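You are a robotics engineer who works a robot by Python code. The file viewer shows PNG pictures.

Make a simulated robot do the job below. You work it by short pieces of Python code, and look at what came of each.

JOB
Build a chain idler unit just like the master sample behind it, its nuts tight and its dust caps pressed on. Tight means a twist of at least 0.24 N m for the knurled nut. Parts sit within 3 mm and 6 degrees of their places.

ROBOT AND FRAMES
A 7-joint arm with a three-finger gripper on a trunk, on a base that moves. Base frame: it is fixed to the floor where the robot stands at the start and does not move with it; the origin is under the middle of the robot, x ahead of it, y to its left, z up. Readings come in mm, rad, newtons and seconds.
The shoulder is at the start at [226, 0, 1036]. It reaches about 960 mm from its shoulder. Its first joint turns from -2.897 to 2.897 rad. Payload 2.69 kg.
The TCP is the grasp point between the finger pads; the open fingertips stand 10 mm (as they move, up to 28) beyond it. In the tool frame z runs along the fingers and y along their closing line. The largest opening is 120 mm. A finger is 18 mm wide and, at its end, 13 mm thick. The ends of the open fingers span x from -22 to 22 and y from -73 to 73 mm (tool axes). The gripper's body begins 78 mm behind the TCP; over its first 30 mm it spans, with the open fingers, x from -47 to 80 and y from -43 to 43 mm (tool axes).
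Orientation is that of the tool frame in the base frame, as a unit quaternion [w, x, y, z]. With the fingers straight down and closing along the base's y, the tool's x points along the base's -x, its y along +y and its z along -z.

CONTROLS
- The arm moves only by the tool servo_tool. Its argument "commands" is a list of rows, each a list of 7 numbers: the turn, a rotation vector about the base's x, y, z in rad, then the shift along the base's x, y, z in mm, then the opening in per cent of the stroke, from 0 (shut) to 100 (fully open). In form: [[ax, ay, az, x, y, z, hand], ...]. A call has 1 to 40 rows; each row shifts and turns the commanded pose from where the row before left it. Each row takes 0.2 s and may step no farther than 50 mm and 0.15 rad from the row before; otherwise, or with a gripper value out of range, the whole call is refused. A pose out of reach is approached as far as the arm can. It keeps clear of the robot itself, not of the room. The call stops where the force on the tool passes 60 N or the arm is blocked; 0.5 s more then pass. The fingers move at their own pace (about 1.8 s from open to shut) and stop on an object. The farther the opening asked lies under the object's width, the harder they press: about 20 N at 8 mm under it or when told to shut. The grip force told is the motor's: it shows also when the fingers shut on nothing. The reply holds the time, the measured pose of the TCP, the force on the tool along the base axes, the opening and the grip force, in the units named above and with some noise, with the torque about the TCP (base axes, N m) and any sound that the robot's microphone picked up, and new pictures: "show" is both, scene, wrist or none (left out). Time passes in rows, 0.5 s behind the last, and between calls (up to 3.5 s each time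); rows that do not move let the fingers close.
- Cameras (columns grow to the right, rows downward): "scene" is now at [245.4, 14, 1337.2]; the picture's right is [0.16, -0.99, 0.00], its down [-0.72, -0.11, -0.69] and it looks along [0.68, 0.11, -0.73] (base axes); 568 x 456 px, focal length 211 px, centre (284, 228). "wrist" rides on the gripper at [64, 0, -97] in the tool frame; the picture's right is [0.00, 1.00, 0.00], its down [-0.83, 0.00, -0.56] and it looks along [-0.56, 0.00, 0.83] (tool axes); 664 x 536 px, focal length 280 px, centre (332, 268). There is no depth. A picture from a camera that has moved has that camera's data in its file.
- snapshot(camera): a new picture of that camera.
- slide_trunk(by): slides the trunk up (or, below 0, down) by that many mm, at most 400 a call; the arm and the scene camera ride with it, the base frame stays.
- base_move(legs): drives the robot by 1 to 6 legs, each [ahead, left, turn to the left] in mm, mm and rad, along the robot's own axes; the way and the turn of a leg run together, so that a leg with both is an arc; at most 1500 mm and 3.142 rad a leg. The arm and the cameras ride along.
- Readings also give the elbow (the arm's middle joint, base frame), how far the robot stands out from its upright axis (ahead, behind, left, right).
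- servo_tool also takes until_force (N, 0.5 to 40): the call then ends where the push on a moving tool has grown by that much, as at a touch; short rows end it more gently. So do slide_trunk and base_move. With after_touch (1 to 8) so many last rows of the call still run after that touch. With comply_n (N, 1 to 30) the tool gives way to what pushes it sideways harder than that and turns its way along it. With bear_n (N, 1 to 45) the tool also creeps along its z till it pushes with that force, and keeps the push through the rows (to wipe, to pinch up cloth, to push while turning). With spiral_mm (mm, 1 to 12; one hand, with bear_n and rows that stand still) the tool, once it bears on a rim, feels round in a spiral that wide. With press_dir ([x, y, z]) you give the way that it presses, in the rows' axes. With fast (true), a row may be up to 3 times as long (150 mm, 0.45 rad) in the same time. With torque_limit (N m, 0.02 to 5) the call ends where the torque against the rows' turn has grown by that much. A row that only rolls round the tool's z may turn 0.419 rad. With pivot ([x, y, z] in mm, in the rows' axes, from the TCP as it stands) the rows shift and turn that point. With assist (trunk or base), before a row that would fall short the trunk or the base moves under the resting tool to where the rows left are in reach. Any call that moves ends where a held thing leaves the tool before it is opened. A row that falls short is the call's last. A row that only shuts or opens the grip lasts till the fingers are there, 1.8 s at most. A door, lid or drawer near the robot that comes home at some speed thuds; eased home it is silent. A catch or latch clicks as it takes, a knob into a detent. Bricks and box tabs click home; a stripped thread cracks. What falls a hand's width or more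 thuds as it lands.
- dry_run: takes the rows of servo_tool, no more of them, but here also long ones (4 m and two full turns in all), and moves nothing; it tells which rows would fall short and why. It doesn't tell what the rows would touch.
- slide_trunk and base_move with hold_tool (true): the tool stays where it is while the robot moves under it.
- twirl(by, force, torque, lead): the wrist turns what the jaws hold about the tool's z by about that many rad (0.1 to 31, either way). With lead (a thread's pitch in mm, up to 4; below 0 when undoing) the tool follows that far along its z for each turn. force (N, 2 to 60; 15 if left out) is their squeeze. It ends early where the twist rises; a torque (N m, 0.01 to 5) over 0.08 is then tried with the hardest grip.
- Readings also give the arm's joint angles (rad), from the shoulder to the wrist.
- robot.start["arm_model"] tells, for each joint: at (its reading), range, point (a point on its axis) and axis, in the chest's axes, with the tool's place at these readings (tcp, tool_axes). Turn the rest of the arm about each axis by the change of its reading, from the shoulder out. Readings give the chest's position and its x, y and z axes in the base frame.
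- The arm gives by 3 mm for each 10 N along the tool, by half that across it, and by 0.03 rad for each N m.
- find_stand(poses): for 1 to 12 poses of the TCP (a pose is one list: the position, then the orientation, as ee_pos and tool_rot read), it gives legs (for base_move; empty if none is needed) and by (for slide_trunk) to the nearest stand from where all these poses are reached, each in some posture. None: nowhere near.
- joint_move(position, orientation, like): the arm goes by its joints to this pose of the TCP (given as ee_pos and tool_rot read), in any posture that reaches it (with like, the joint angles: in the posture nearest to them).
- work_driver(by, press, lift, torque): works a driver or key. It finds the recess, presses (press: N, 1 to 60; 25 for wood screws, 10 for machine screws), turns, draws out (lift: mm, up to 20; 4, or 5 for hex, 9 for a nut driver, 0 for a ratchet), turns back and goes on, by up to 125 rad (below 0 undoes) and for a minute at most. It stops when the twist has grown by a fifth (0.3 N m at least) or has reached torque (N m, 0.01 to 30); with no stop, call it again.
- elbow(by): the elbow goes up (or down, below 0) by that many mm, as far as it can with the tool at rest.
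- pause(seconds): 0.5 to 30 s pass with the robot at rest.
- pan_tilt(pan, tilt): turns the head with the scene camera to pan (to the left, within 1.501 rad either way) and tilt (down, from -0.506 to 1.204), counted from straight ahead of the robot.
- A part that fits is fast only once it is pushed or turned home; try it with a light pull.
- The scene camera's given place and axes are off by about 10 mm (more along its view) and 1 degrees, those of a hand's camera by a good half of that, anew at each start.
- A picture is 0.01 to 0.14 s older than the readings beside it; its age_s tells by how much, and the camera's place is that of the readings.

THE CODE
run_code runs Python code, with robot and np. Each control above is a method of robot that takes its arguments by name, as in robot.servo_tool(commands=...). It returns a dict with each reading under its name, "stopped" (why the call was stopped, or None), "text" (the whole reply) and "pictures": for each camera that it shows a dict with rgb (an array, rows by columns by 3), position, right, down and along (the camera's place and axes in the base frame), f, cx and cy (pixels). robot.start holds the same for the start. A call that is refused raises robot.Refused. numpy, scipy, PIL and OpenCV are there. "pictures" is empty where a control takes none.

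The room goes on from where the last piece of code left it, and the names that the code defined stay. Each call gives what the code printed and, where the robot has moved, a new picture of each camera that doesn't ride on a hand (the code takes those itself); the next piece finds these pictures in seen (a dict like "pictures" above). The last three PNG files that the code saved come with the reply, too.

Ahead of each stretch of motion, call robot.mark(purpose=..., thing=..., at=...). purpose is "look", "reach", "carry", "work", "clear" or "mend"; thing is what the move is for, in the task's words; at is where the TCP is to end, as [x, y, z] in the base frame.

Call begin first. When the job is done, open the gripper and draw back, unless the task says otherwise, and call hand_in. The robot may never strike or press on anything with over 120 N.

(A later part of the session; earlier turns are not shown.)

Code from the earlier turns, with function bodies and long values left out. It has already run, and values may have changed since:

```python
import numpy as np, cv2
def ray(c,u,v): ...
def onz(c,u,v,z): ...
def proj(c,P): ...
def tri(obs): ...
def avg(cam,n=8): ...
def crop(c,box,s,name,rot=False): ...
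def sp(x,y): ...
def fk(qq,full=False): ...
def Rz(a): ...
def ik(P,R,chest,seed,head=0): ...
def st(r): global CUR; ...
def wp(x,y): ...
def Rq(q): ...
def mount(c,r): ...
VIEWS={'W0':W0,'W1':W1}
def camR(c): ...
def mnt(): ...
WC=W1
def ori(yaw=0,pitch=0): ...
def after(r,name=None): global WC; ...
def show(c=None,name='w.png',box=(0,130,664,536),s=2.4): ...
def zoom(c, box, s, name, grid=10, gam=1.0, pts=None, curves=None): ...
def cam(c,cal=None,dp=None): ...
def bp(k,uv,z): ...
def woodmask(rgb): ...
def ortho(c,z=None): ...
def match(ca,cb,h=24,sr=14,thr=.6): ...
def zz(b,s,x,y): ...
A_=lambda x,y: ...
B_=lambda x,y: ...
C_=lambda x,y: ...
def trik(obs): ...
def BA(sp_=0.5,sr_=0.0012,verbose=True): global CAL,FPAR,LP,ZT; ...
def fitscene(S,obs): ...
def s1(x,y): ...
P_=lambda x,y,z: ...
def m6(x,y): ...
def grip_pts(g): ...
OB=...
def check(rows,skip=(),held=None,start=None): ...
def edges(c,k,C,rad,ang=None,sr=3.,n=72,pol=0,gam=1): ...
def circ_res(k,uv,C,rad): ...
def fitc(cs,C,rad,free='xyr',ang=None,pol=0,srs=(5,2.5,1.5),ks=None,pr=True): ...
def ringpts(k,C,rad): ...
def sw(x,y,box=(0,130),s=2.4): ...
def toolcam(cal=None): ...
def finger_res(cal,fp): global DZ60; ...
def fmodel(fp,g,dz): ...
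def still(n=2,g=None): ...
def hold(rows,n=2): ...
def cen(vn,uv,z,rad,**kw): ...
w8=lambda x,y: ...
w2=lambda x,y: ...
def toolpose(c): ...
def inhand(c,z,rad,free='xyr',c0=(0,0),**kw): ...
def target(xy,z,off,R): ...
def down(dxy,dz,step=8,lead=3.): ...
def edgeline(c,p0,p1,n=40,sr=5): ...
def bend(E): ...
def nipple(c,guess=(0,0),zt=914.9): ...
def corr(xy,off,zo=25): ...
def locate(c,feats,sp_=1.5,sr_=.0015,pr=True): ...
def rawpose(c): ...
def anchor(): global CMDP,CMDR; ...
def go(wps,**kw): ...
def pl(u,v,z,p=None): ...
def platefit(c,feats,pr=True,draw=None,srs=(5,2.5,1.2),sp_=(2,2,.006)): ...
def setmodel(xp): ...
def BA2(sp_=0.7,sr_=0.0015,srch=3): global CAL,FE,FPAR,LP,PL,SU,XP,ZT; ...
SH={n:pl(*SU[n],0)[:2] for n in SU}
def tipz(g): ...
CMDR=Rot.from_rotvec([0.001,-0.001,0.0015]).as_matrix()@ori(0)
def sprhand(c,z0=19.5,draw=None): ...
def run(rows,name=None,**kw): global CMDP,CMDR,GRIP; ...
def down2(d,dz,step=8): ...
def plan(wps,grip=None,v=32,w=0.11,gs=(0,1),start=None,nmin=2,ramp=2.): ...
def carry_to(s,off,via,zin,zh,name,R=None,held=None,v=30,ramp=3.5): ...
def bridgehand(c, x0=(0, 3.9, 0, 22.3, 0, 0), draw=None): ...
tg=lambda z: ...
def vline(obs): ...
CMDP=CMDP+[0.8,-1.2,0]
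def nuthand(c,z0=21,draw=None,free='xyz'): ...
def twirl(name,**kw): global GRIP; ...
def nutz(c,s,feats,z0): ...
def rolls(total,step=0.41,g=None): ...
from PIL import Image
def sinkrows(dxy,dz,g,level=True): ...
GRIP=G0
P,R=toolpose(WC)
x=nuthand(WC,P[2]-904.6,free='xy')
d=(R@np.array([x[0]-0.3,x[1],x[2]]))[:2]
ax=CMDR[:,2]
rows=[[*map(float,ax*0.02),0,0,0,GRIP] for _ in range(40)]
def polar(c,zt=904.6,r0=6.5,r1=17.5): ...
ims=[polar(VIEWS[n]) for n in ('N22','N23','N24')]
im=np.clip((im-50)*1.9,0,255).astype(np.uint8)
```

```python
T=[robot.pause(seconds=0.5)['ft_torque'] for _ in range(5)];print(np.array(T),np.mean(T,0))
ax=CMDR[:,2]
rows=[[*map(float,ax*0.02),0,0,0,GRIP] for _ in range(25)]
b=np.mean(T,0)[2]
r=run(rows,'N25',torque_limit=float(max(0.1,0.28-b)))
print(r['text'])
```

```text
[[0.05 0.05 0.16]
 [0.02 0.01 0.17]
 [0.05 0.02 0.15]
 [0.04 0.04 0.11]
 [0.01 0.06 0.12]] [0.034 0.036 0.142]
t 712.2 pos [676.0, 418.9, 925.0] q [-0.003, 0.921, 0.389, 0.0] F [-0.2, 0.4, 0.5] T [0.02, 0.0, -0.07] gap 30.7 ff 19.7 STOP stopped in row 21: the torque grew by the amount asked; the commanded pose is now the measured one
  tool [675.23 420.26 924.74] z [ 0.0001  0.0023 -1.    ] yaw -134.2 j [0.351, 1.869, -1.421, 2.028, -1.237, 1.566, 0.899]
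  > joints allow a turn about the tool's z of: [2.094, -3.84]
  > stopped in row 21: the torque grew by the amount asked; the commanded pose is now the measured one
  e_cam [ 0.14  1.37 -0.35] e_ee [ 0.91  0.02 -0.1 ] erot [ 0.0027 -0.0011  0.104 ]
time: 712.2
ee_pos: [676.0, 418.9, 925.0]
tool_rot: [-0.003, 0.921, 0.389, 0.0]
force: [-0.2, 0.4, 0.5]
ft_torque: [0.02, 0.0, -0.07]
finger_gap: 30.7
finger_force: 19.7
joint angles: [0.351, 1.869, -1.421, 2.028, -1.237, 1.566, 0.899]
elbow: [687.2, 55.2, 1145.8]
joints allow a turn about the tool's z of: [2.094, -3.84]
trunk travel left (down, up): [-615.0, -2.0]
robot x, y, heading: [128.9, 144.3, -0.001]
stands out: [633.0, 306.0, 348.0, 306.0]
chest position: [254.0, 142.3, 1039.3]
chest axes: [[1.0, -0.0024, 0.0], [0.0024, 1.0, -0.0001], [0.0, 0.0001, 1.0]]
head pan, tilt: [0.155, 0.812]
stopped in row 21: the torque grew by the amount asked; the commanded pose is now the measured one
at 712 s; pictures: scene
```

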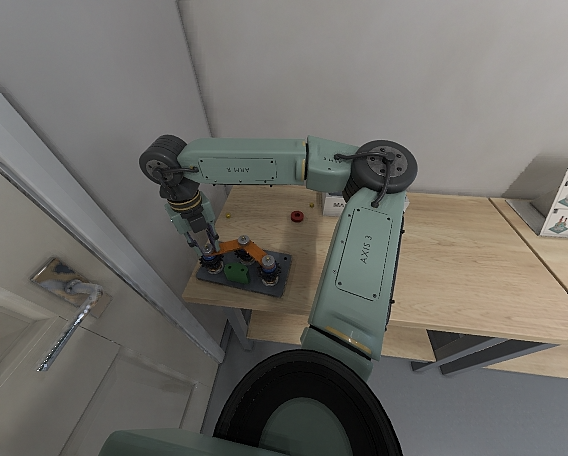

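```python
def nudge(a,name,lim=0.5,step=0.03):
    ax=CMDR[:,2];n=int(round(a/step))
    r=run([[*map(float,ax*a/n),0,0,0,GRIP] for _ in range(n)],name,torque_limit=lim)
    T=[r['ft_torque'][2]]+[robot.pause(seconds=0.5)['ft_torque'][2] for _ in range(3)];print('Tz',T,np.mean(T));return np.mean(T)
t=nudge(0.15,'N26')
if t<0.3: t=nudge(0.15,'N27',lim=0.3)
```

```text
t 713.9 pos [675.2, 419.3, 926.4] q [0.001, 0.946, 0.323, -0.001] F [-3.7, 2.4, -0.6] T [-0.02, 0.03, 0.09] gap 30.7 ff 19.9  
  tool [674.32 419.75 926.14] z [-0.0034 -0.0004 -1.    ] yaw -142.3 j [0.351, 1.89, -1.431, 2.025, -1.222, 1.553, 1.033]
  > joints allow a turn about the tool's z of: [2.094, -4.014]
  e_cam [-1.3   0.17  1.27] e_ee [-0.41 -0.28  1.53] erot [-0.0027  0.0035  0.0087]
Tz [0.09, 0.08, 0.08, 0.1] 0.0875
t 716.8 pos [675.3, 419.5, 926.9] q [-0.001, 0.968, 0.25, 0.001] F [2.0, -0.6, 0.5] T [0.04, -0.06, 0.15] gap 30.7 ff 20.1  
  tool [675.41 419.45 925.79] z [ 0.0033  0.0028 -1.    ] yaw -150.89 j [0.354, 1.913, -1.44, 2.028, -1.211, 1.531, 1.18]
  > joints allow a turn about the tool's z of: [1.92, -4.189]
  e_cam [-0.03 -0.12  0.64] e_ee [-0.14 -0.07  1.75] erot [ 0.0011 -0.0041  0.0066]
Tz [0.15, 0.14, 0.13, 0.16] 0.14500000000000002
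at 718 s; pictures: scene
```

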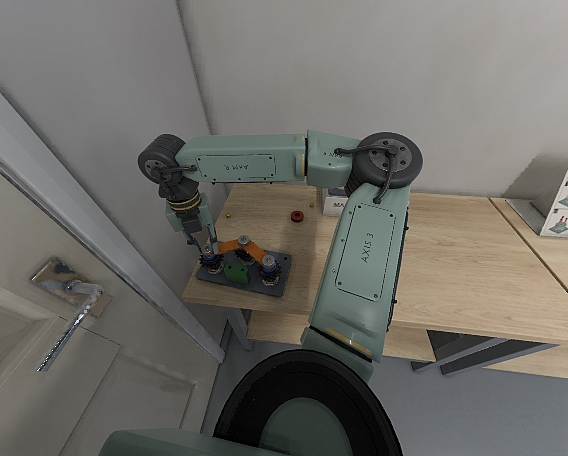

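```python
from scipy.ndimage import map_coordinates, gaussian_filter1d
def projv(k,Q):
    return np.array([proj(k,q) for q in Q])
def rimprof(c,zt=904.6,arc=(100,260)):
    P,R=toolpose(c);x=inhand(c,P[2]-zt,5.9,'xy',c0=(-0.5,-0.2),srs=(5,2,1.2),pr=False);kt=toolcam()
    A=np.radians(np.arange(arc[0],arc[1],1.));rr=np.linspace(14.2,17.4,33)
    dirs=np.c_[np.cos(A),np.sin(A),0*A];pts=x[:3]+rr[:,None,None]*dirs[None]
    uv=projv(kt,pts.reshape(-1,3)).reshape(len(rr),len(A),-1)
    I=np.stack([map_coordinates(c['rgb'][...,j].astype(float),[uv[...,1],uv[...,0]],order=3) for j in range(3)],-1)
    G=np.linalg.norm(np.gradient(I,axis=0),axis=-1)**2
    w=G**1.5;re=(w*rr[:,None]).sum(0)/w.sum(0);st_=np.sqrt(G.max(0))
    B=np.arctan2(*(R@dirs.T)[1::-1])
    return A,B,re,st_
def spec(c,**kw):
    A,B,re,s=rimprof(c,**kw);w=np.minimum(s,np.percentile(s,60))
    tr=gaussian_filter1d(re*w,7)/gaussian_filter1d(w,7);e=np.clip(re-tr,-.2,.2)
    return {n:(e*w*np.exp(1j*n*B)).sum()/w.sum()*2 for n in range(12,50,2)},(A,e)
NV=['N22','N23','N24','N25','N26','N27']
import matplotlib;matplotlib.use('Agg')
```

```text
Traceback (most recent call last):
  File "code131", line 19, in <module>
    import matplotlib;matplotlib.use('Agg')
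    ^^^^^^^^^^^^^^^^^
ModuleNotFoundError: No module named 'matplotlib'
at 718 s; pictures: none, as the robot has not moved
```

```python
NV=['N20','N22','N23','N24','N25','N26','N27']
for n in NV:
    S_,_=spec(VIEWS[n],zt=907.8 if n=='N20' else 904.6,arc=(115,245));P,R=toolpose(VIEWS[n])
    best=sorted(S_,key=lambda k:-abs(S_[k]))[:3]
    print(n,'yaw %.1f'%np.degrees(np.arctan2(-R[0,1],R[1,1])),[(k,round(abs(S_[k]),3)) for k in best],{k:round(np.degrees(np.angle(S_[k]))/k,1) for k in (24,28,32,36)})
ims=[]
for n in NV[3:]:
    im=VIEWS[n]['rgb'][180:270,276:366];ims.append(cv2.resize(im,None,fx=7,fy=7,interpolation=cv2.INTER_CUBIC))
Image.fromarray(np.vstack([np.hstack(ims[:2]),np.hstack(ims[2:])])).save('a.png')
```

```text
N20 yaw -94.0 [(18, np.float64(0.055)), (28, np.float64(0.043)), (14, np.float64(0.042))] {24: np.float64(1.2), 28: np.float64(-5.4), 32: np.float64(3.6), 36: np.float64(1.7)}
N22 yaw -65.8 [(14, np.float64(0.081)), (22, np.float64(0.076)), (24, np.float64(0.073))] {24: np.float64(5.9), 28: np.float64(2.0), 32: np.float64(-4.0), 36: np.float64(-0.1)}
N23 yaw -65.8 [(24, np.float64(0.107)), (22, np.float64(0.093)), (14, np.float64(0.08))] {24: np.float64(-5.5), 28: np.float64(-4.3), 32: np.float64(2.2), 36: np.float64(-3.1)}
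N24 yaw -111.2 [(24, np.float64(0.072)), (34, np.float64(0.062)), (12, np.float64(0.046))] {24: np.float64(-6.8), 28: np.float64(-1.4), 32: np.float64(4.4), 36: np.float64(2.6)}
N25 yaw -134.2 [(24, np.float64(0.074)), (22, np.float64(0.045)), (26, np.float64(0.039))] {24: np.float64(-5.2), 28: np.float64(5.7), 32: np.float64(-5.3), 36: np.float64(-4.7)}
N26 yaw -142.3 [(24, np.float64(0.082)), (26, np.float64(0.048)), (14, np.float64(0.038))] {24: np.float64(-6.0), 28: np.float64(-6.0), 32: np.float64(-5.0), 36: np.float64(3.2)}
N27 yaw -150.9 [(24, np.float64(0.067)), (34, np.float64(0.04)), (32, np.float64(0.034))] {24: np.float64(-6.7), 28: np.float64(4.7), 32: np.float64(-3.8), 36: np.float64(0.8)}
at 718 s; pictures: a.png
```

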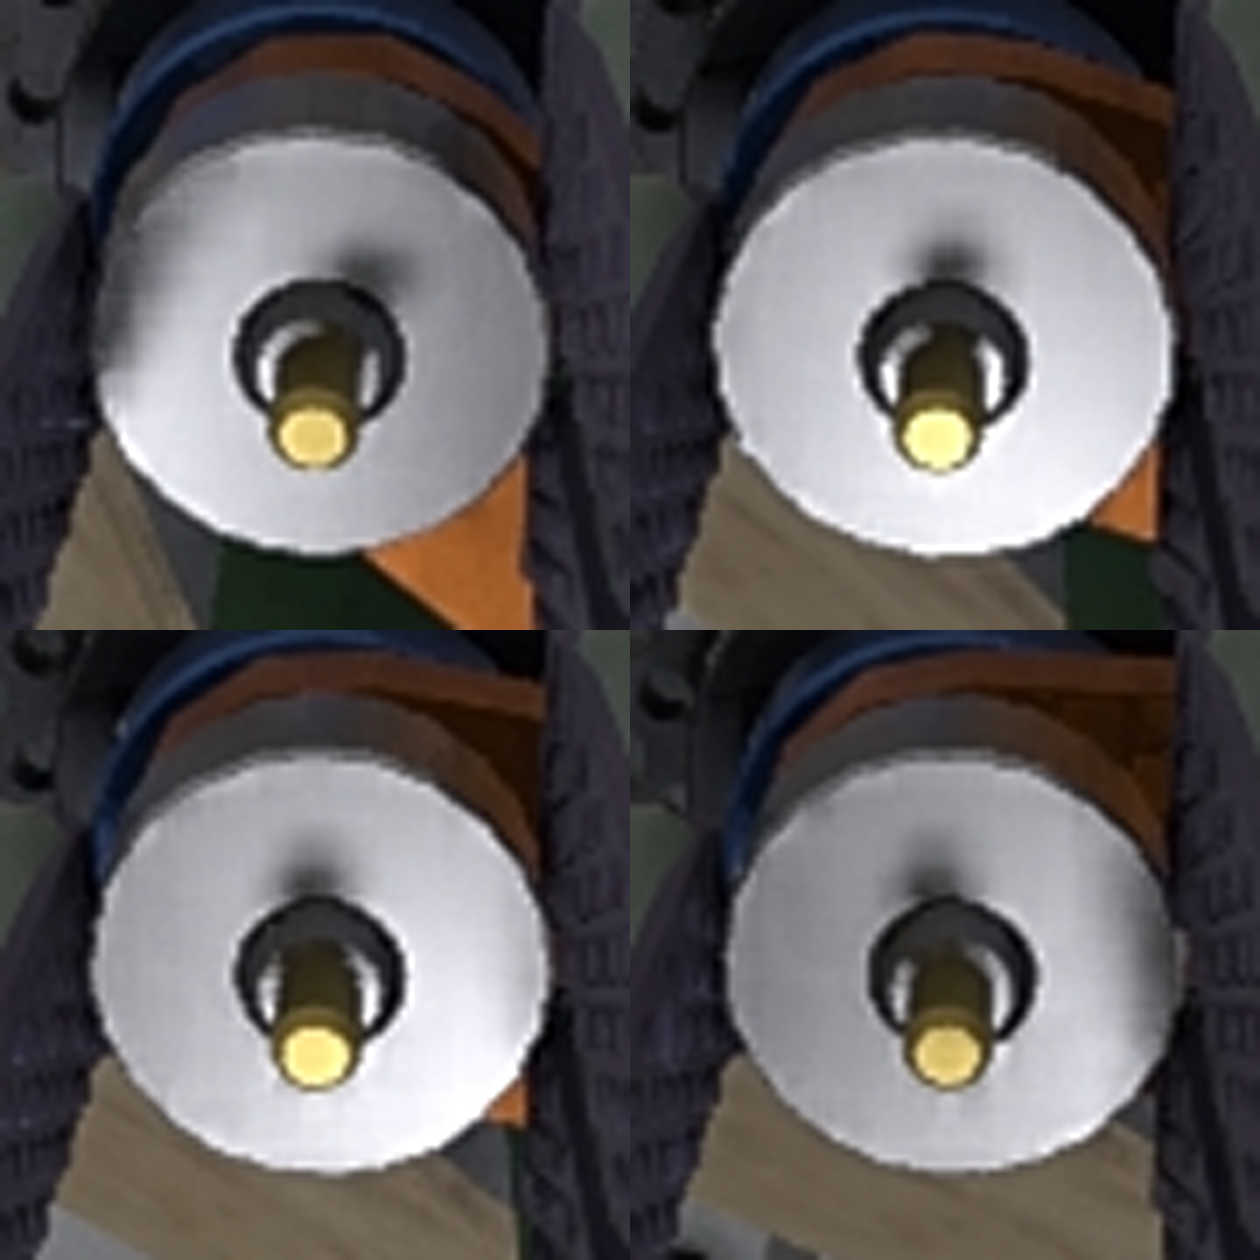

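```python
def ph(c,zt=904.6):
    o=[]
    for arc in ((115,245),(130,230),(100,260)):
        S_,_=spec(c,zt=zt,arc=arc);o.append((round(float(abs(S_[24])),3),round(float(np.degrees(np.angle(S_[24]))/24),1)))
    return o
for n in ['N14','N15','N16','N21','N22','N23']:
    P,R=toolpose(VIEWS[n]);print(n,P.round(1),'yaw %.1f'%np.degrees(np.arctan2(-R[0,1],R[1,1])),ph(VIEWS[n],907.8 if n=='N21' else 904.6))
print(robot.start['text'][:1500])
Image.fromarray(WC['rgb']).resize((1328,1072),Image.BICUBIC).save('a.png')
```

```text
N14 [663.4 251.5 923. ] yaw 168.6 [(0.062, 0.2), (0.073, 0.3), (0.08, -0.3)]
N15 [664.3 251.  925. ] yaw 168.7 [(0.084, -0.3), (0.07, -0.7), (0.077, -1.5)]
N16 [664.5 251.1 924.5] yaw 144.7 [(0.05, -7.0), (0.063, 5.3), (0.023, 6.5)]
N21 [674.7 419.3 926. ] yaw -94.0 [(0.098, 2.7), (0.081, 3.0), (0.096, 2.1)]
N22 [675.  419.8 931.7] yaw -65.8 [(0.073, 5.9), (0.074, 6.0), (0.06, -7.5)]
N23 [672.9 420.3 926.7] yaw -65.8 [(0.107, -5.5), (0.121, -5.3), (0.094, -5.3)]
time: 0.0
ee_pos: [494.2, -165.6, 1072.5]
tool_rot: [0.001, 0.0, 1.0, 0.0]
force: [0.9, -0.1, -0.6]
ft_torque: [0.02, -0.03, -0.03]
finger_gap: 120.0
finger_force: 0.0
joint angles: [1.682, 1.854, -0.909, 2.11, -0.949, 1.943, -2.494]
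elbow: [213.9, -342.7, 1156.8]
trunk travel left (down, up): [-613.0, 0.0]
robot x, y, heading: [2.8, -5.3, -0.001]
stands out: [546.0, 306.0, 306.0, 416.0]
chest position: [125.8, 0.6, 1035.4]
chest axes: [[1.0, 0.0, 0.0], [0.0, 1.0, 0.0], [0.0, 0.0, 1.0]]
head pan, tilt: [0.155, 0.812]
at 718 s; pictures: a.png
```

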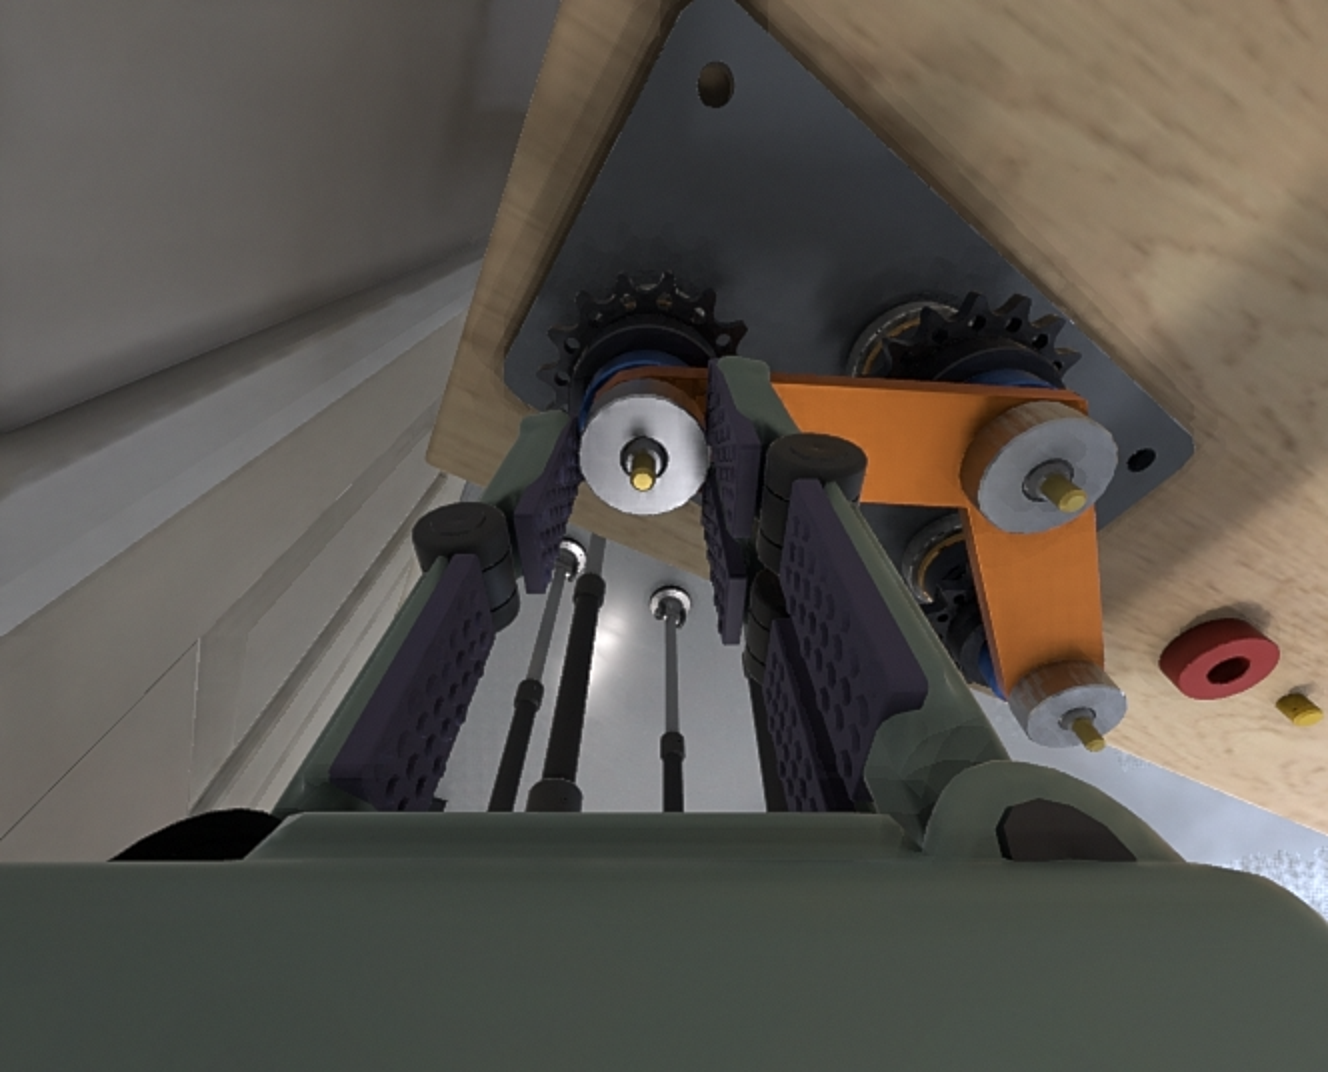

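```python
b=np.mean([robot.pause(seconds=0.5)['ft_torque'][2] for _ in range(3)]);print('base',b)
ax=CMDR[:,2]
rows=[[*map(float,ax*0.07),0,0,-0.5 if i<3 else 0,0] for i in range(15)]
r=run(rows,'N28',torque_limit=float(0.33-b))
print(ph(WC))
```

```text
base 0.10333333333333333
t 724.0 pos [675.5, 419.6, 926.5] q [-0.005, 0.964, -0.266, 0.001] F [3.8, 2.6, 0.1] T [0.2, -0.14, 0.17] gap 31.1 ff 20.4  
  tool [675.27 420.82 925.71] z [ 0.0045  0.0057 -1.    ] yaw 149.18 j [0.36, 1.925, -1.449, 2.032, -1.206, 1.511, 2.22]
  > joints allow a turn about the tool's z of: [0.873, -5.236]
  e_cam [-0.15  1.28  1.82] e_ee [0.07 0.05 2.61] erot [ 0.0037 -0.0043  0.0089]
[(0.097, -6.1), (0.09, -6.4), (0.074, -6.4)]
at 724 s; pictures: scene
```

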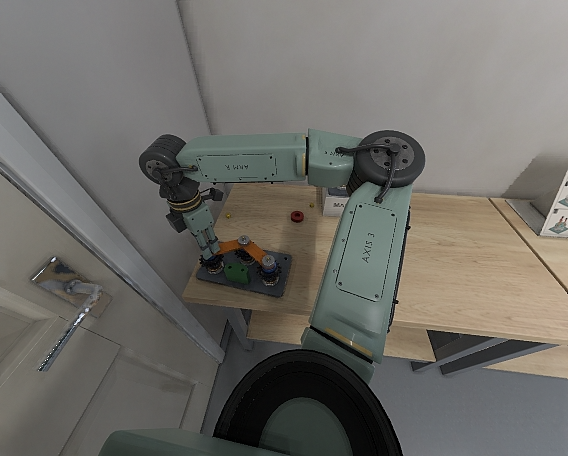

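```python
g=41/1.2
P,R=toolpose(WC);zt=(P[2]+CUR['ee_pos'][2])/2
r=run([[0,0,0,0,0,0,g]]+sinkrows([0.2,0],zt-923.6,41),'N29')
P,R=toolpose(WC);x=nuthand(WC,P[2]-904.6,free='xy');print(ph(WC))
```

```text
t 726.5 pos [676.0, 418.6, 922.6] q [0.003, 0.963, -0.27, 0.0] F [-0.6, 0.3, 0.5] T [0.02, -0.01, 0.0] gap 41.1 ff 0.1  
  tool [675.66 420.12 922.52] z [-0.0039 -0.0051 -1.    ] yaw 148.51 j [0.342, 1.869, -1.429, 2.025, -1.239, 1.569, 2.25]
  > joints allow a turn about the tool's z of: [0.873, -5.236]
  e_cam [0.04 0.43 0.69] e_ee [ 0.38 -1.08  0.77] erot [-0.0023  0.0007 -0.005 ]
circle [ 0.19 -0.29 17.92 15.9 ] n 72 mad 0.21
circle [-0.23 -0.21 17.92  5.88] n 59 mad 0.1
[(0.094, 7.5), (0.093, 7.0), (0.078, 7.3)]
at 726 s; pictures: scene
```

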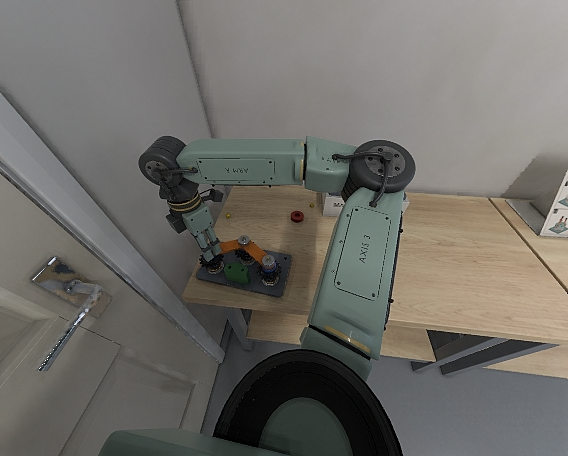

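```python
r=run([[0,0,0,0,0,0.9,10]],'N30')
r=twirl('N31',by=2.0,lead=1.5,torque=0.35,force=60)
print(ph(WC))
```

```text
t 727.2 pos [676.2, 418.8, 922.6] q [0.002, 0.963, -0.27, -0.001] F [-0.3, 2.9, 0.1] T [0.0, 0.02, -0.04] gap 30.8 ff 20.6  
  tool [675.81 420.31 922.48] z [-0.0045 -0.0041 -1.    ] yaw 148.5 j [0.344, 1.868, -1.428, 2.025, -1.239, 1.569, 2.248]
  > joints allow a turn about the tool's z of: [0.873, -5.236]
  e_cam [ 0.15  0.69 -0.39] e_ee [ 0.54 -0.82 -0.27] erot [-0.0007  0.0011 -0.0039]
t 751.8 pos [676.5, 419.9, 927.8] q [0.002, 0.977, -0.213, -0.002] F [0.3, -0.5, -1.0] T [-0.03, -0.01, -0.01] gap 46.3 ff 0.1  
  tool [675.97 421.03 928.05] z [-0.0052 -0.0009 -1.    ] yaw 155.5 j [0.354, 1.929, -1.449, 2.018, -1.192, 1.524, 2.101]
  > mean force: [0.01, 0.02, 0.01]
  > fingers rolled: 2.007
  > strokes: 3
[(0.09, -6.6), (0.064, -6.5), (0.067, -6.4)]
at 752 s; pictures: scene
```

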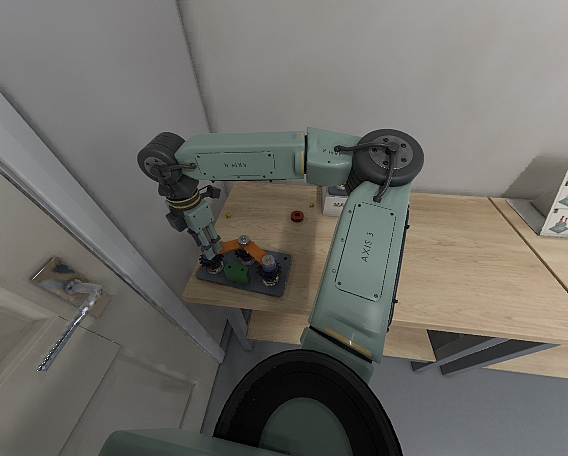

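```python
def capmask(c,C,rp=22):
    k=cam(c);p=proj(k,C)
    if not(15<p[0]<649 and 15<p[1]<400): return None
    x0,y0=int(p[0])-rp,int(p[1])-rp
    return k,p
CAPS={'cap1':(1005,156),'cap2':(897,459),'cap3':(683,-15)}
for n in list(VIEWS)[-45:]:
    c=VIEWS[n];k=cam(c);o=[]
    for m,xy in CAPS.items():
        Q=np.array([*xy,805.]);v=Q-k['position']
        if v@k['along']>30:
            p=proj(k,Q)
            if 12<p[0]<652 and 12<p[1]<395:
                px=c['rgb'][int(p[1])-3:int(p[1])+4,int(p[0])-3:int(p[0])+4].reshape(-1,3).mean(0)
                if px[2]<0.45*px[0]: o.append((m,p[:2].round(0).tolist(),round(np.linalg.norm(v))))
    if o: print(n,o)
```

```text
H16 [('cap1', [585.0, 301.0], 442)]
H17 [('cap1', [598.0, 310.0], 434)]
I27 [('cap1', [613.0, 325.0], 421)]
I28 [('cap1', [617.0, 325.0], 421)]
N2 [('cap2', [48.0, 175.0], 323)]
N3 [('cap2', [40.0, 150.0], 321)]
N4 [('cap2', [37.0, 154.0], 317)]
N5 [('cap2', [62.0, 202.0], 325)]
N6 [('cap2', [62.0, 206.0], 322)]
G19 [('cap3', [95.0, 339.0], 246)]
H20 [('cap1', [46.0, 340.0], 521), ('cap2', [297.0, 342.0], 376)]
N17 [('cap1', [33.0, 354.0], 512), ('cap2', [296.0, 355.0], 364)]
N20 [('cap1', [606.0, 370.0], 504)]
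N21 [('cap1', [604.0, 368.0], 506), ('cap2', [652.0, 89.0], 308)]
N22 [('cap2', [569.0, 233.0], 331)]
N23 [('cap2', [574.0, 238.0], 330)]
N26 [('cap3', [598.0, 379.0], 518)]
at 752 s; pictures: none, as the robot has not moved
```

```python
from scipy.spatial import ConvexHull
from scipy.optimize import least_squares
def yel(c,p,rp=26):
    x0,y0=max(0,int(p[0])-rp),max(0,int(p[1])-rp);im=c['rgb'][y0:int(p[1])+rp,x0:int(p[0])+rp].astype(np.float32)
    s=4;im=cv2.resize(im,None,fx=s,fy=s,interpolation=cv2.INTER_CUBIC)
    q=1-im[...,2]/np.maximum(im[...,1],8)
    m=(q>0.48).astype(np.uint8);n,lab,stt,ce=cv2.connectedComponentsWithStats(m)
    j=1+np.argmax(stt[1:,4]/(1+np.linalg.norm(ce[1:]-np.array([p[0]-x0,p[1]-y0])*s,axis=1)/20))
    pts=np.argwhere(lab==j)[:,::-1].astype(float);pts=(pts+.5)/s-.5+[x0,y0]
    return pts[ConvexHull(pts).vertices]
AN=np.radians(np.arange(0,360,15));DIRS=np.c_[np.cos(AN),np.sin(AN)]
def cylsup(k,x,y,z0,z1,r):
    a=np.linspace(0,2*np.pi,48,endpoint=False)
    Q=np.r_[np.c_[x+r*np.cos(a),y+r*np.sin(a),z0+0*a],np.c_[x+r*np.cos(a),y+r*np.sin(a),z1+0*a]]
    return (projv(k,Q)[:,:2]@DIRS.T).max(0)
def capfit(names,xy,h=None,r=None,z0=799.1):
    D=[]
    for n in names:
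        c=VIEWS[n] if isinstance(n,str) else n;k=cam(c);D.append((k,(yel(c,proj(k,[*xy,805]))@DIRS.T).max(0)))
    out=[]
    for k,s in D:
        f=lambda v:cylsup(k,v[0],v[1],z0,z0+(h or v[2]),r or v[3])-s
        o=least_squares(f,[*xy,12,7.5],loss='soft_l1',f_scale=.3);out.append(o.x);print(o.x.round(2),np.abs(o.fun).mean().round(2))
    return np.array(out)
a=capfit(['N2','N5','H20','N17','N22','N23'],(897,459));b=capfit(['H16','I27','H20','N20'],(1005,156));c_=capfit(['G19','N26'],(683,-15))
zoom(VIEWS['G19'],(70,315,120,360),14,'a.png');zoom(VIEWS['N22'],(545,210,595,255),14,'b.png')
```

```text
[899.36 459.    12.37   7.17] 0.24
[897.72 462.22  11.73   7.48] 0.31
[897.67 458.41  11.48   6.9 ] 0.08
[898.76 459.09  11.78   6.88] 0.07
[898.78 459.11  11.62   7.26] 0.15
[895.86 458.97  11.75   7.15] 0.16
[1006.66  153.88   12.62    6.84] 0.16
[1006.12  157.24   12.73    6.76] 0.18
[1004.69  156.18   13.13    6.48] 0.22
[1005.91  155.41   13.16    6.53] 0.28
[681.41 -18.15  12.27   7.04] 0.24
[679.51 -14.51  11.54   6.36] 0.13
at 752 s; pictures: a.png, b.png
```

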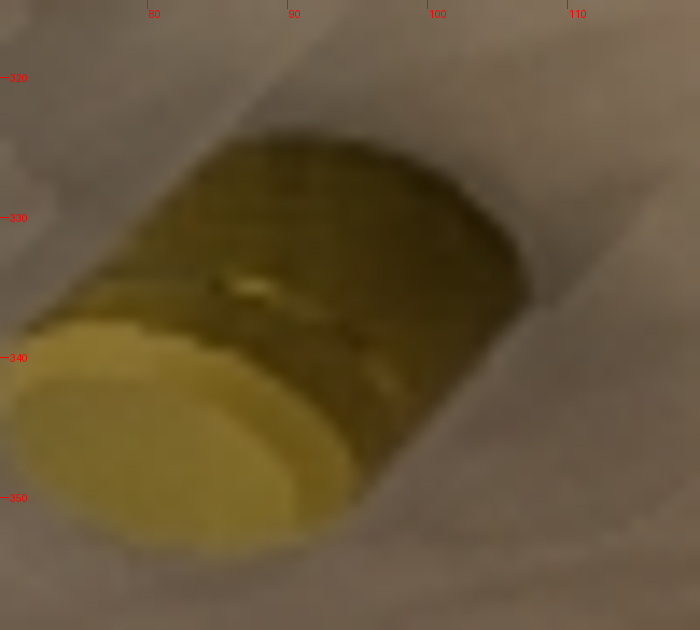

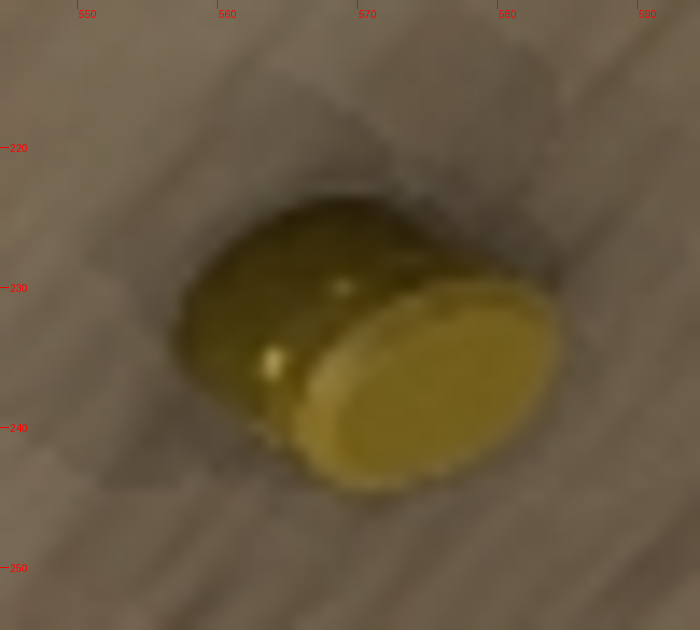

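```python
s=seen['scene'] if 'scene' in seen else robot.snapshot(camera='scene')['pictures']['scene']
zoom(s,(100,100,330,320),5,'a.png')
am=robot.start['arm_model'];print(am)
```

```text
{'at': [1.6818, 1.85371, -0.90879, 2.11028, -0.94894, 1.9422, -2.4939], 'range': [[-2.86234, 2.86234], [-1.15192, 2.16421], [-2.56563, 2.56563], [0.03491, 2.56563], [-2.86234, 2.86234], [-2.00713, 2.00713], [-3.00197, 3.00197]], 'point': [[100.0, 0.0, 100.0], [100.0, 0.0, 0.0], [88.5, -103.1, 30.1], [90.0, -340.6, 121.3], [187.0, -303.3, 182.3], [369.0, -165.8, 271.1], [369.0, -165.8, 201.1]], 'axis': [[0.0, 0.0, -1.0], [-0.9938, 0.1108, 0.0], [-0.1064, -0.9543, 0.2792], [-0.5865, 0.287, 0.7574], [0.7435, 0.5616, 0.363], [-0.6027, 0.798, 0.0], [0.0001, 0.0001, -1.0]], 'slides': [False, False, False, False, False, False, False], 'tcp': [369.0, -165.8, 35.7], 'tool_axes': [[-1.0, 0.0007, -0.0001], [0.0007, 1.0, 0.0001], [0.0001, 0.0001, -1.0]]}
at 752 s; pictures: a.png
```

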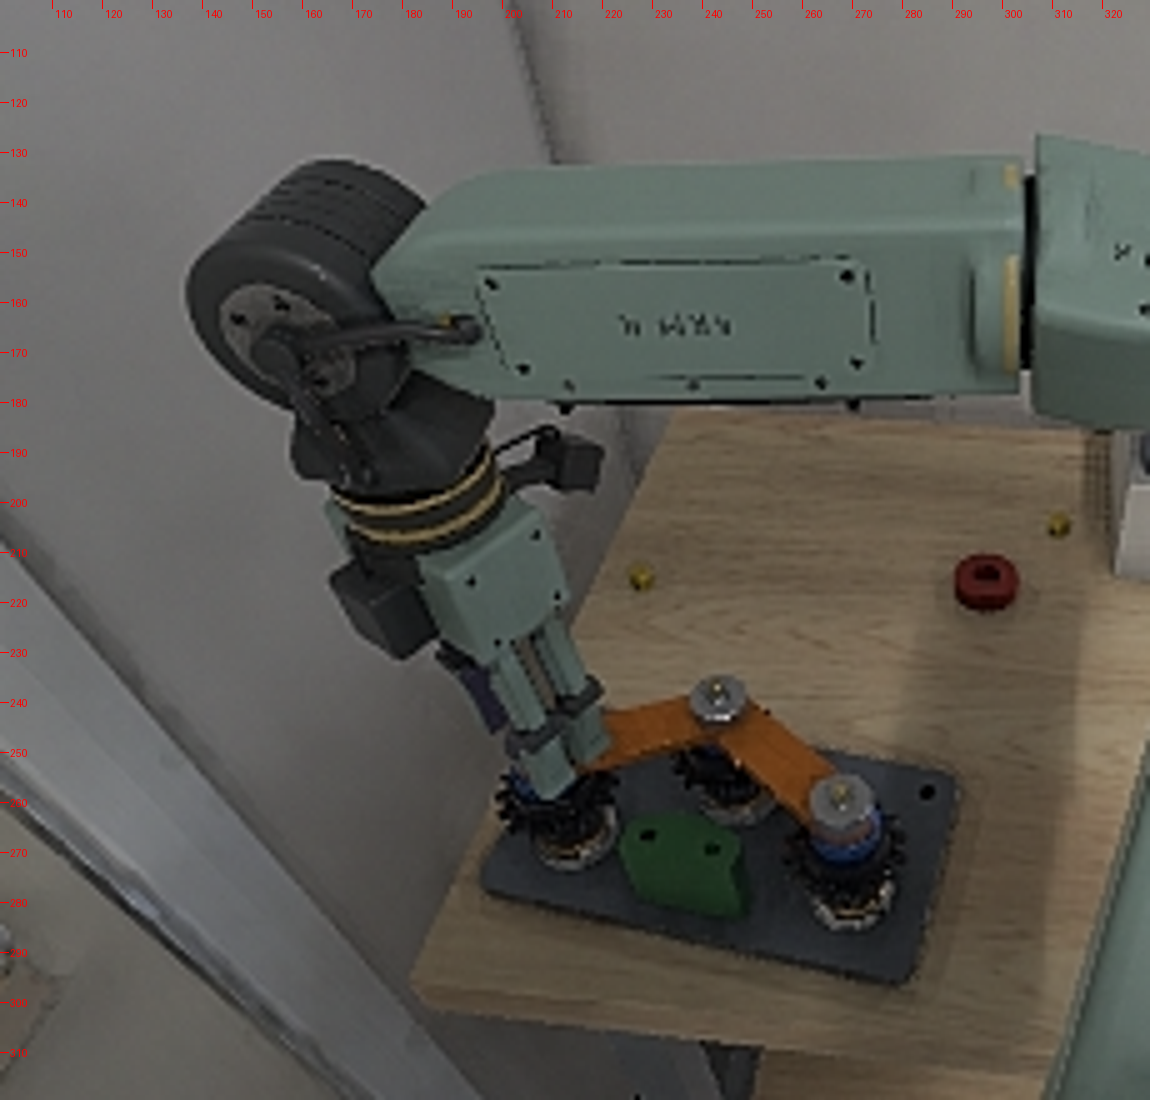

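```python
k=cam(VIEWS['N20'])
for uv in [(330,53),(420,43),(490,35),(330,44),(420,34),(490,26)]: print(uv,bp(k,uv,0).round(0),bp(k,uv,80).round(0))
print('table edge',bp(k,(200,77),799).round(0),bp(k,(600,19),799).round(0))
OB.pop('nut3',None);OB['nutL']=(675.5,419,16,905);OB['cap1']=(1006,155.5,7,811);OB['cap2']=(898,459,7,811);OB['cap3']=(681,-17,7,811)
anchor()
rows=go([((CMDP[0],CMDP[1],956),None),((735,428,965),ori(163)),((860,452,905),ori(177)),((898,459,856),ori(180))],grip=32,gs=(.3,.9),v=32,ramp=2.5)
check(rows,skip=['shL','nutL'])
```

```text
(330, 53) [682. 537.   0.] [682. 533.  80.]
(420, 43) [940. 543.   0.] [920. 538.  80.]
(490, 35) [1135.  548.   -0.] [1100.  543.   80.]
(330, 44) [683. 558.   0.] [683. 551.  80.]
(420, 34) [938. 563.   0.] [918. 557.  80.]
(490, 26) [1130.  568.    0.] [1095.  561.   80.]
table edge [597. 485. 799.] [846. 497. 799.]
rows 12 clear [((10.0, 0), 'br1_0.67'), ((10.0, 0), 'br1_0.83'), ((10.2, 0), 'br1_0.50'), ((11.5, 0), 'br1_1.00'), ((18.2, 0), 'br1_0.33'), ((18.2, 11), 'cap2'), ((18.4, 0), 'blL')] every row is in reach
at 752 s; pictures: scene
```

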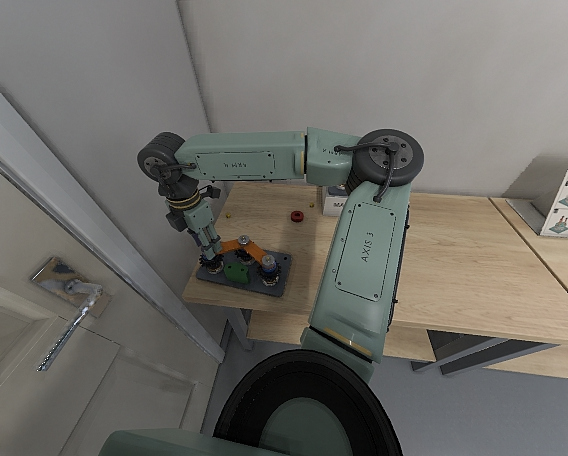

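```python
robot.mark(purpose='reach',thing='dust cap near the left table edge',at=[898,459,831])
r=run(hold(rows),'K1')
a=capfit(['K1'],(898,459));a2=capfit(['K1'],(898,459),h=12,r=7)
zoom(WC,(270,150,380,250),9,'a.png',gam=.8)
```

```text
t 754.8 pos [897.0, 458.6, 855.1] q [0.003, 1.0, 0.0, -0.002] F [0.5, 0.1, 0.8] T [0.0, 0.0, 0.03] gap 32.5 ff 0.0  
  tool [898.37 460.13 855.02] z [-0.0039 -0.0034 -1.    ] yaw -179.92 j [0.08, 1.688, -1.59, 1.215, -1.452, 1.597, 1.131]
  > mean force: [-0.07, -0.18, -0.06]
  > joints allow a turn about the tool's z of: [1.92, -4.014]
  e_cam [ 0.37  1.13 -0.98] e_ee [-1.  -0.4 -0.9] erot [-0.0034  0.0039  0.0014]
[898.54 461.08  12.01   7.16] 0.17
[898.54 461.08  12.     7.5 ] 0.3
at 755 s; pictures: scene, a.png
```

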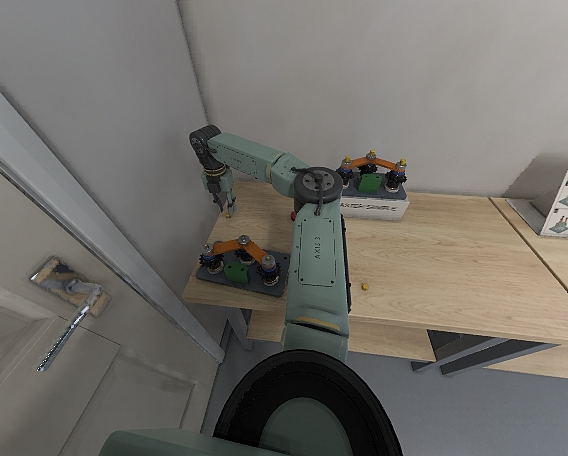

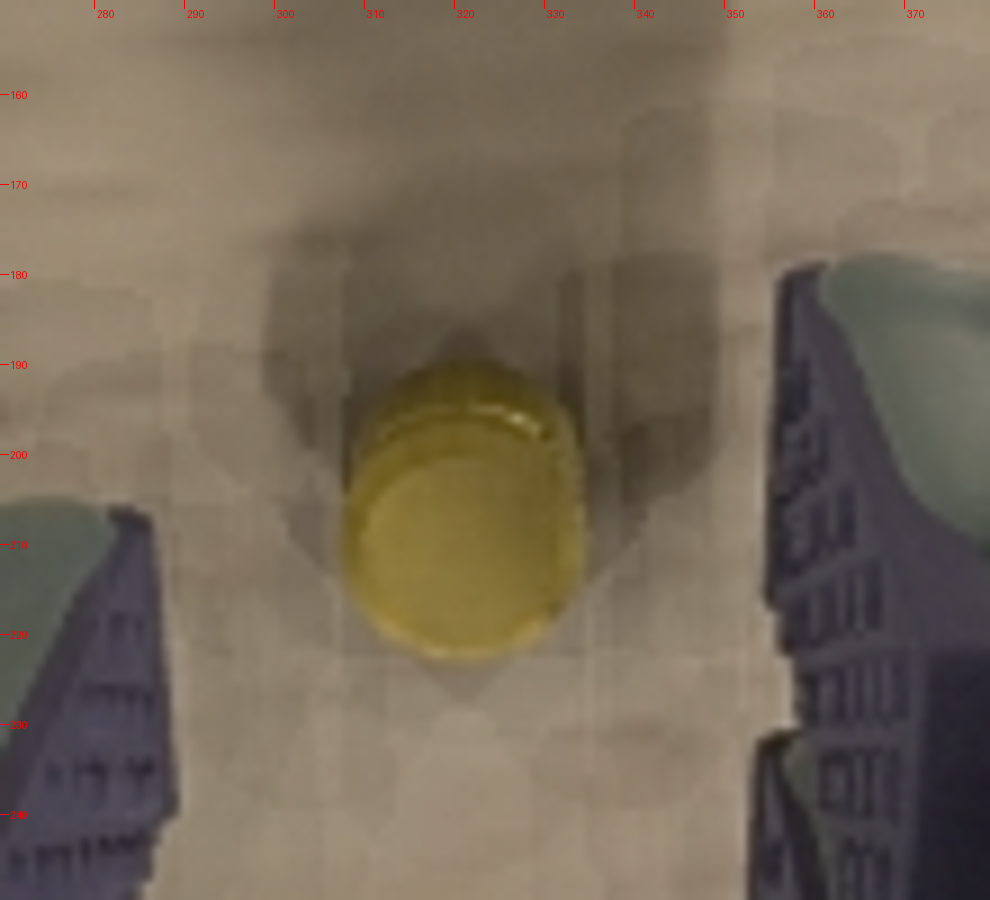

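```python
def capin(c,zb0=31,fixz=None,draw=None):
    kt=toolcam();pts=yel(c,proj(kt,[0,0,zb0-6]));s=(pts@DIRS.T).max(0)
    f=lambda v:cylsup(kt,v[0],v[1],(fixz or v[2])-12,(fixz or v[2]),7.15)-s
    o=least_squares(f,[0,0,zb0],loss='soft_l1',f_scale=.3);v=o.x
    if fixz: v[2]=fixz
    print('cap in hand',v.round(2),np.abs(o.fun).mean().round(2))
    if draw: zoom(c,(280,180,370,260),10,draw,gam=.8,curves=[ringpts(kt,[v[0],v[1],v[2]],7.15),ringpts(kt,[v[0],v[1],v[2]-12],7.15)])
    return v
d=corr(a[0][:2],(0,0),25);P,R=toolpose(WC);print(d)
rows=go([(CMDP+np.array([d[0],d[1],831.2-(P[2]+CUR['ee_pos'][2])/2]),None)],v=12,grip=24)
r=run(rows+still(1)+still(1,2)+still(1,2),'K2')
P,R=toolpose(WC);v=capin(WC,fixz=(P[2]+CUR['ee_pos'][2])/2-799.1,draw='a.png');v2=capin(WC)
```

```text
[0.26844877 1.03166545]
t 757.1 pos [898.1, 458.4, 832.0] q [0.003, 1.0, 0.0, -0.002] F [-1.0, 0.3, -0.1] T [0.02, 0.0, 0.01] gap 13.5 ff 20.4  
  tool [899.07 459.47 831.75] z [-0.0027 -0.0039 -1.    ] yaw -179.92 j [0.082, 1.658, -1.613, 1.222, -1.471, 1.567, 1.133]
  > mean force: [0.07, -0.04, 0.08]
  > joints allow a turn about the tool's z of: [1.92, -4.014]
  e_cam [ 0.87 -0.63 -0.2 ] e_ee [-0.11 -1.7   0.05] erot [-0.003   0.0017  0.001 ]
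cap in hand [ 0.15 -0.25 32.77] 0.94
cap in hand [ 1.85  0.12 29.02] 0.81
at 757 s; pictures: scene, a.png
```

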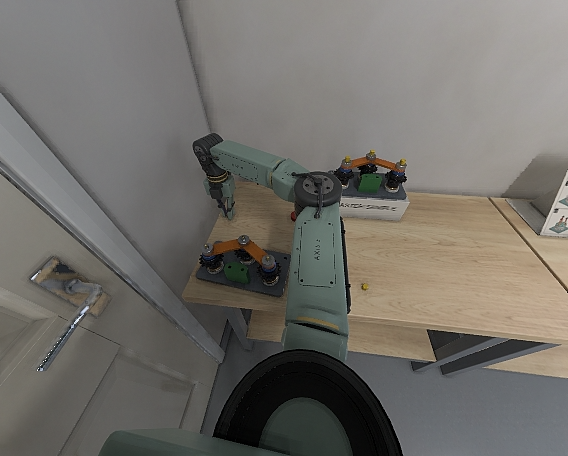

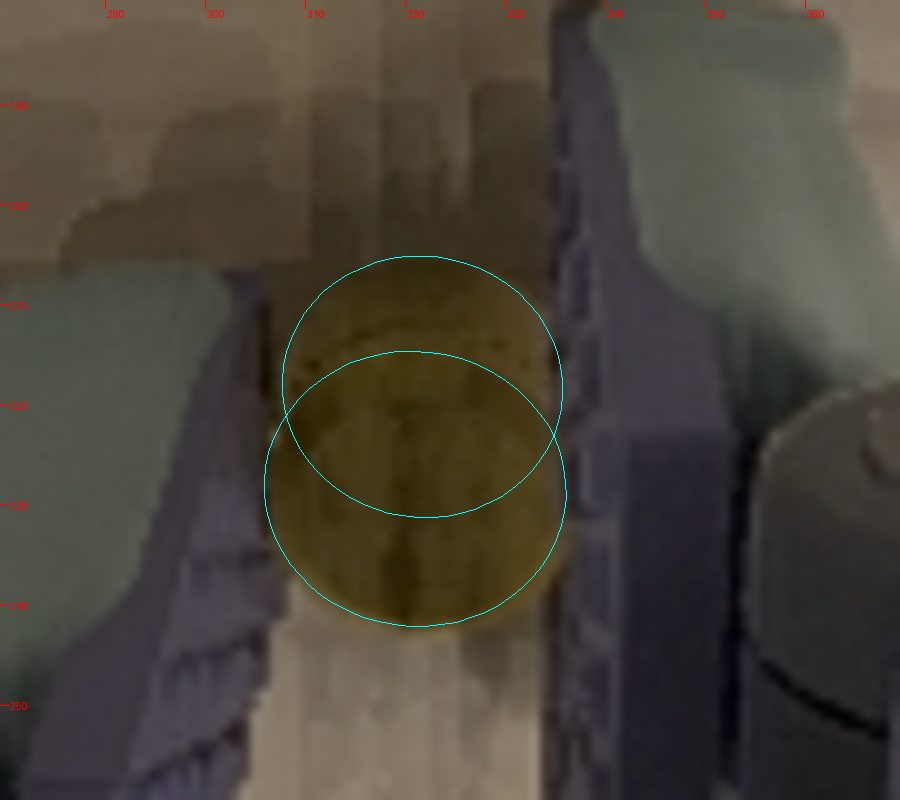

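```python
SH['L']=np.array([675.8,420.2])
robot.mark(purpose='carry',thing='dust cap for the left shaft',at=[675.8,420,940])
OB.pop('cap2')
r=carry_to('L',(0,-0.1),[((CMDP[0],CMDP[1],850),None),((850,452,935),ori(184)),((730,428,982),ori(196))],980,972,'K3',R=ori(200),held=(7,33),v=30)
v=capin(WC,fixz=32.7,draw='a.png');v2=capin(WC)
Image.fromarray(WC['rgb']).resize((1328,1072),Image.BICUBIC).save('b.png')
```

```text
rows 14 clear [((1.5, 0), 'table')] every row is in reach
t 760.4 pos [675.4, 419.1, 971.3] q [0.002, 0.984, 0.175, 0.0] F [0.8, 0.2, 0.3] T [0.01, 0.0, 0.0] gap 13.5 ff 19.6  
  tool [675.26 420.86 969.84] z [-0.0001 -0.0023 -1.    ] yaw -159.91 j [0.33, 1.861, -1.304, 1.974, -1.196, 1.693, 1.351]
  > mean force: [0.32, -0.33, -0.21]
  > joints allow a turn about the tool's z of: [1.745, -4.363]
  e_cam [-0.57  0.75 -2.16] e_ee [-0.43 -1.01 -0.7 ] erot [-0.0023  0.0001  0.0015]
cap in hand [ 0.13 -0.07 32.7 ] 1.74
cap in hand [ 4.5   0.34 24.74] 1.62
at 760 s; pictures: scene, a.png, b.png
```

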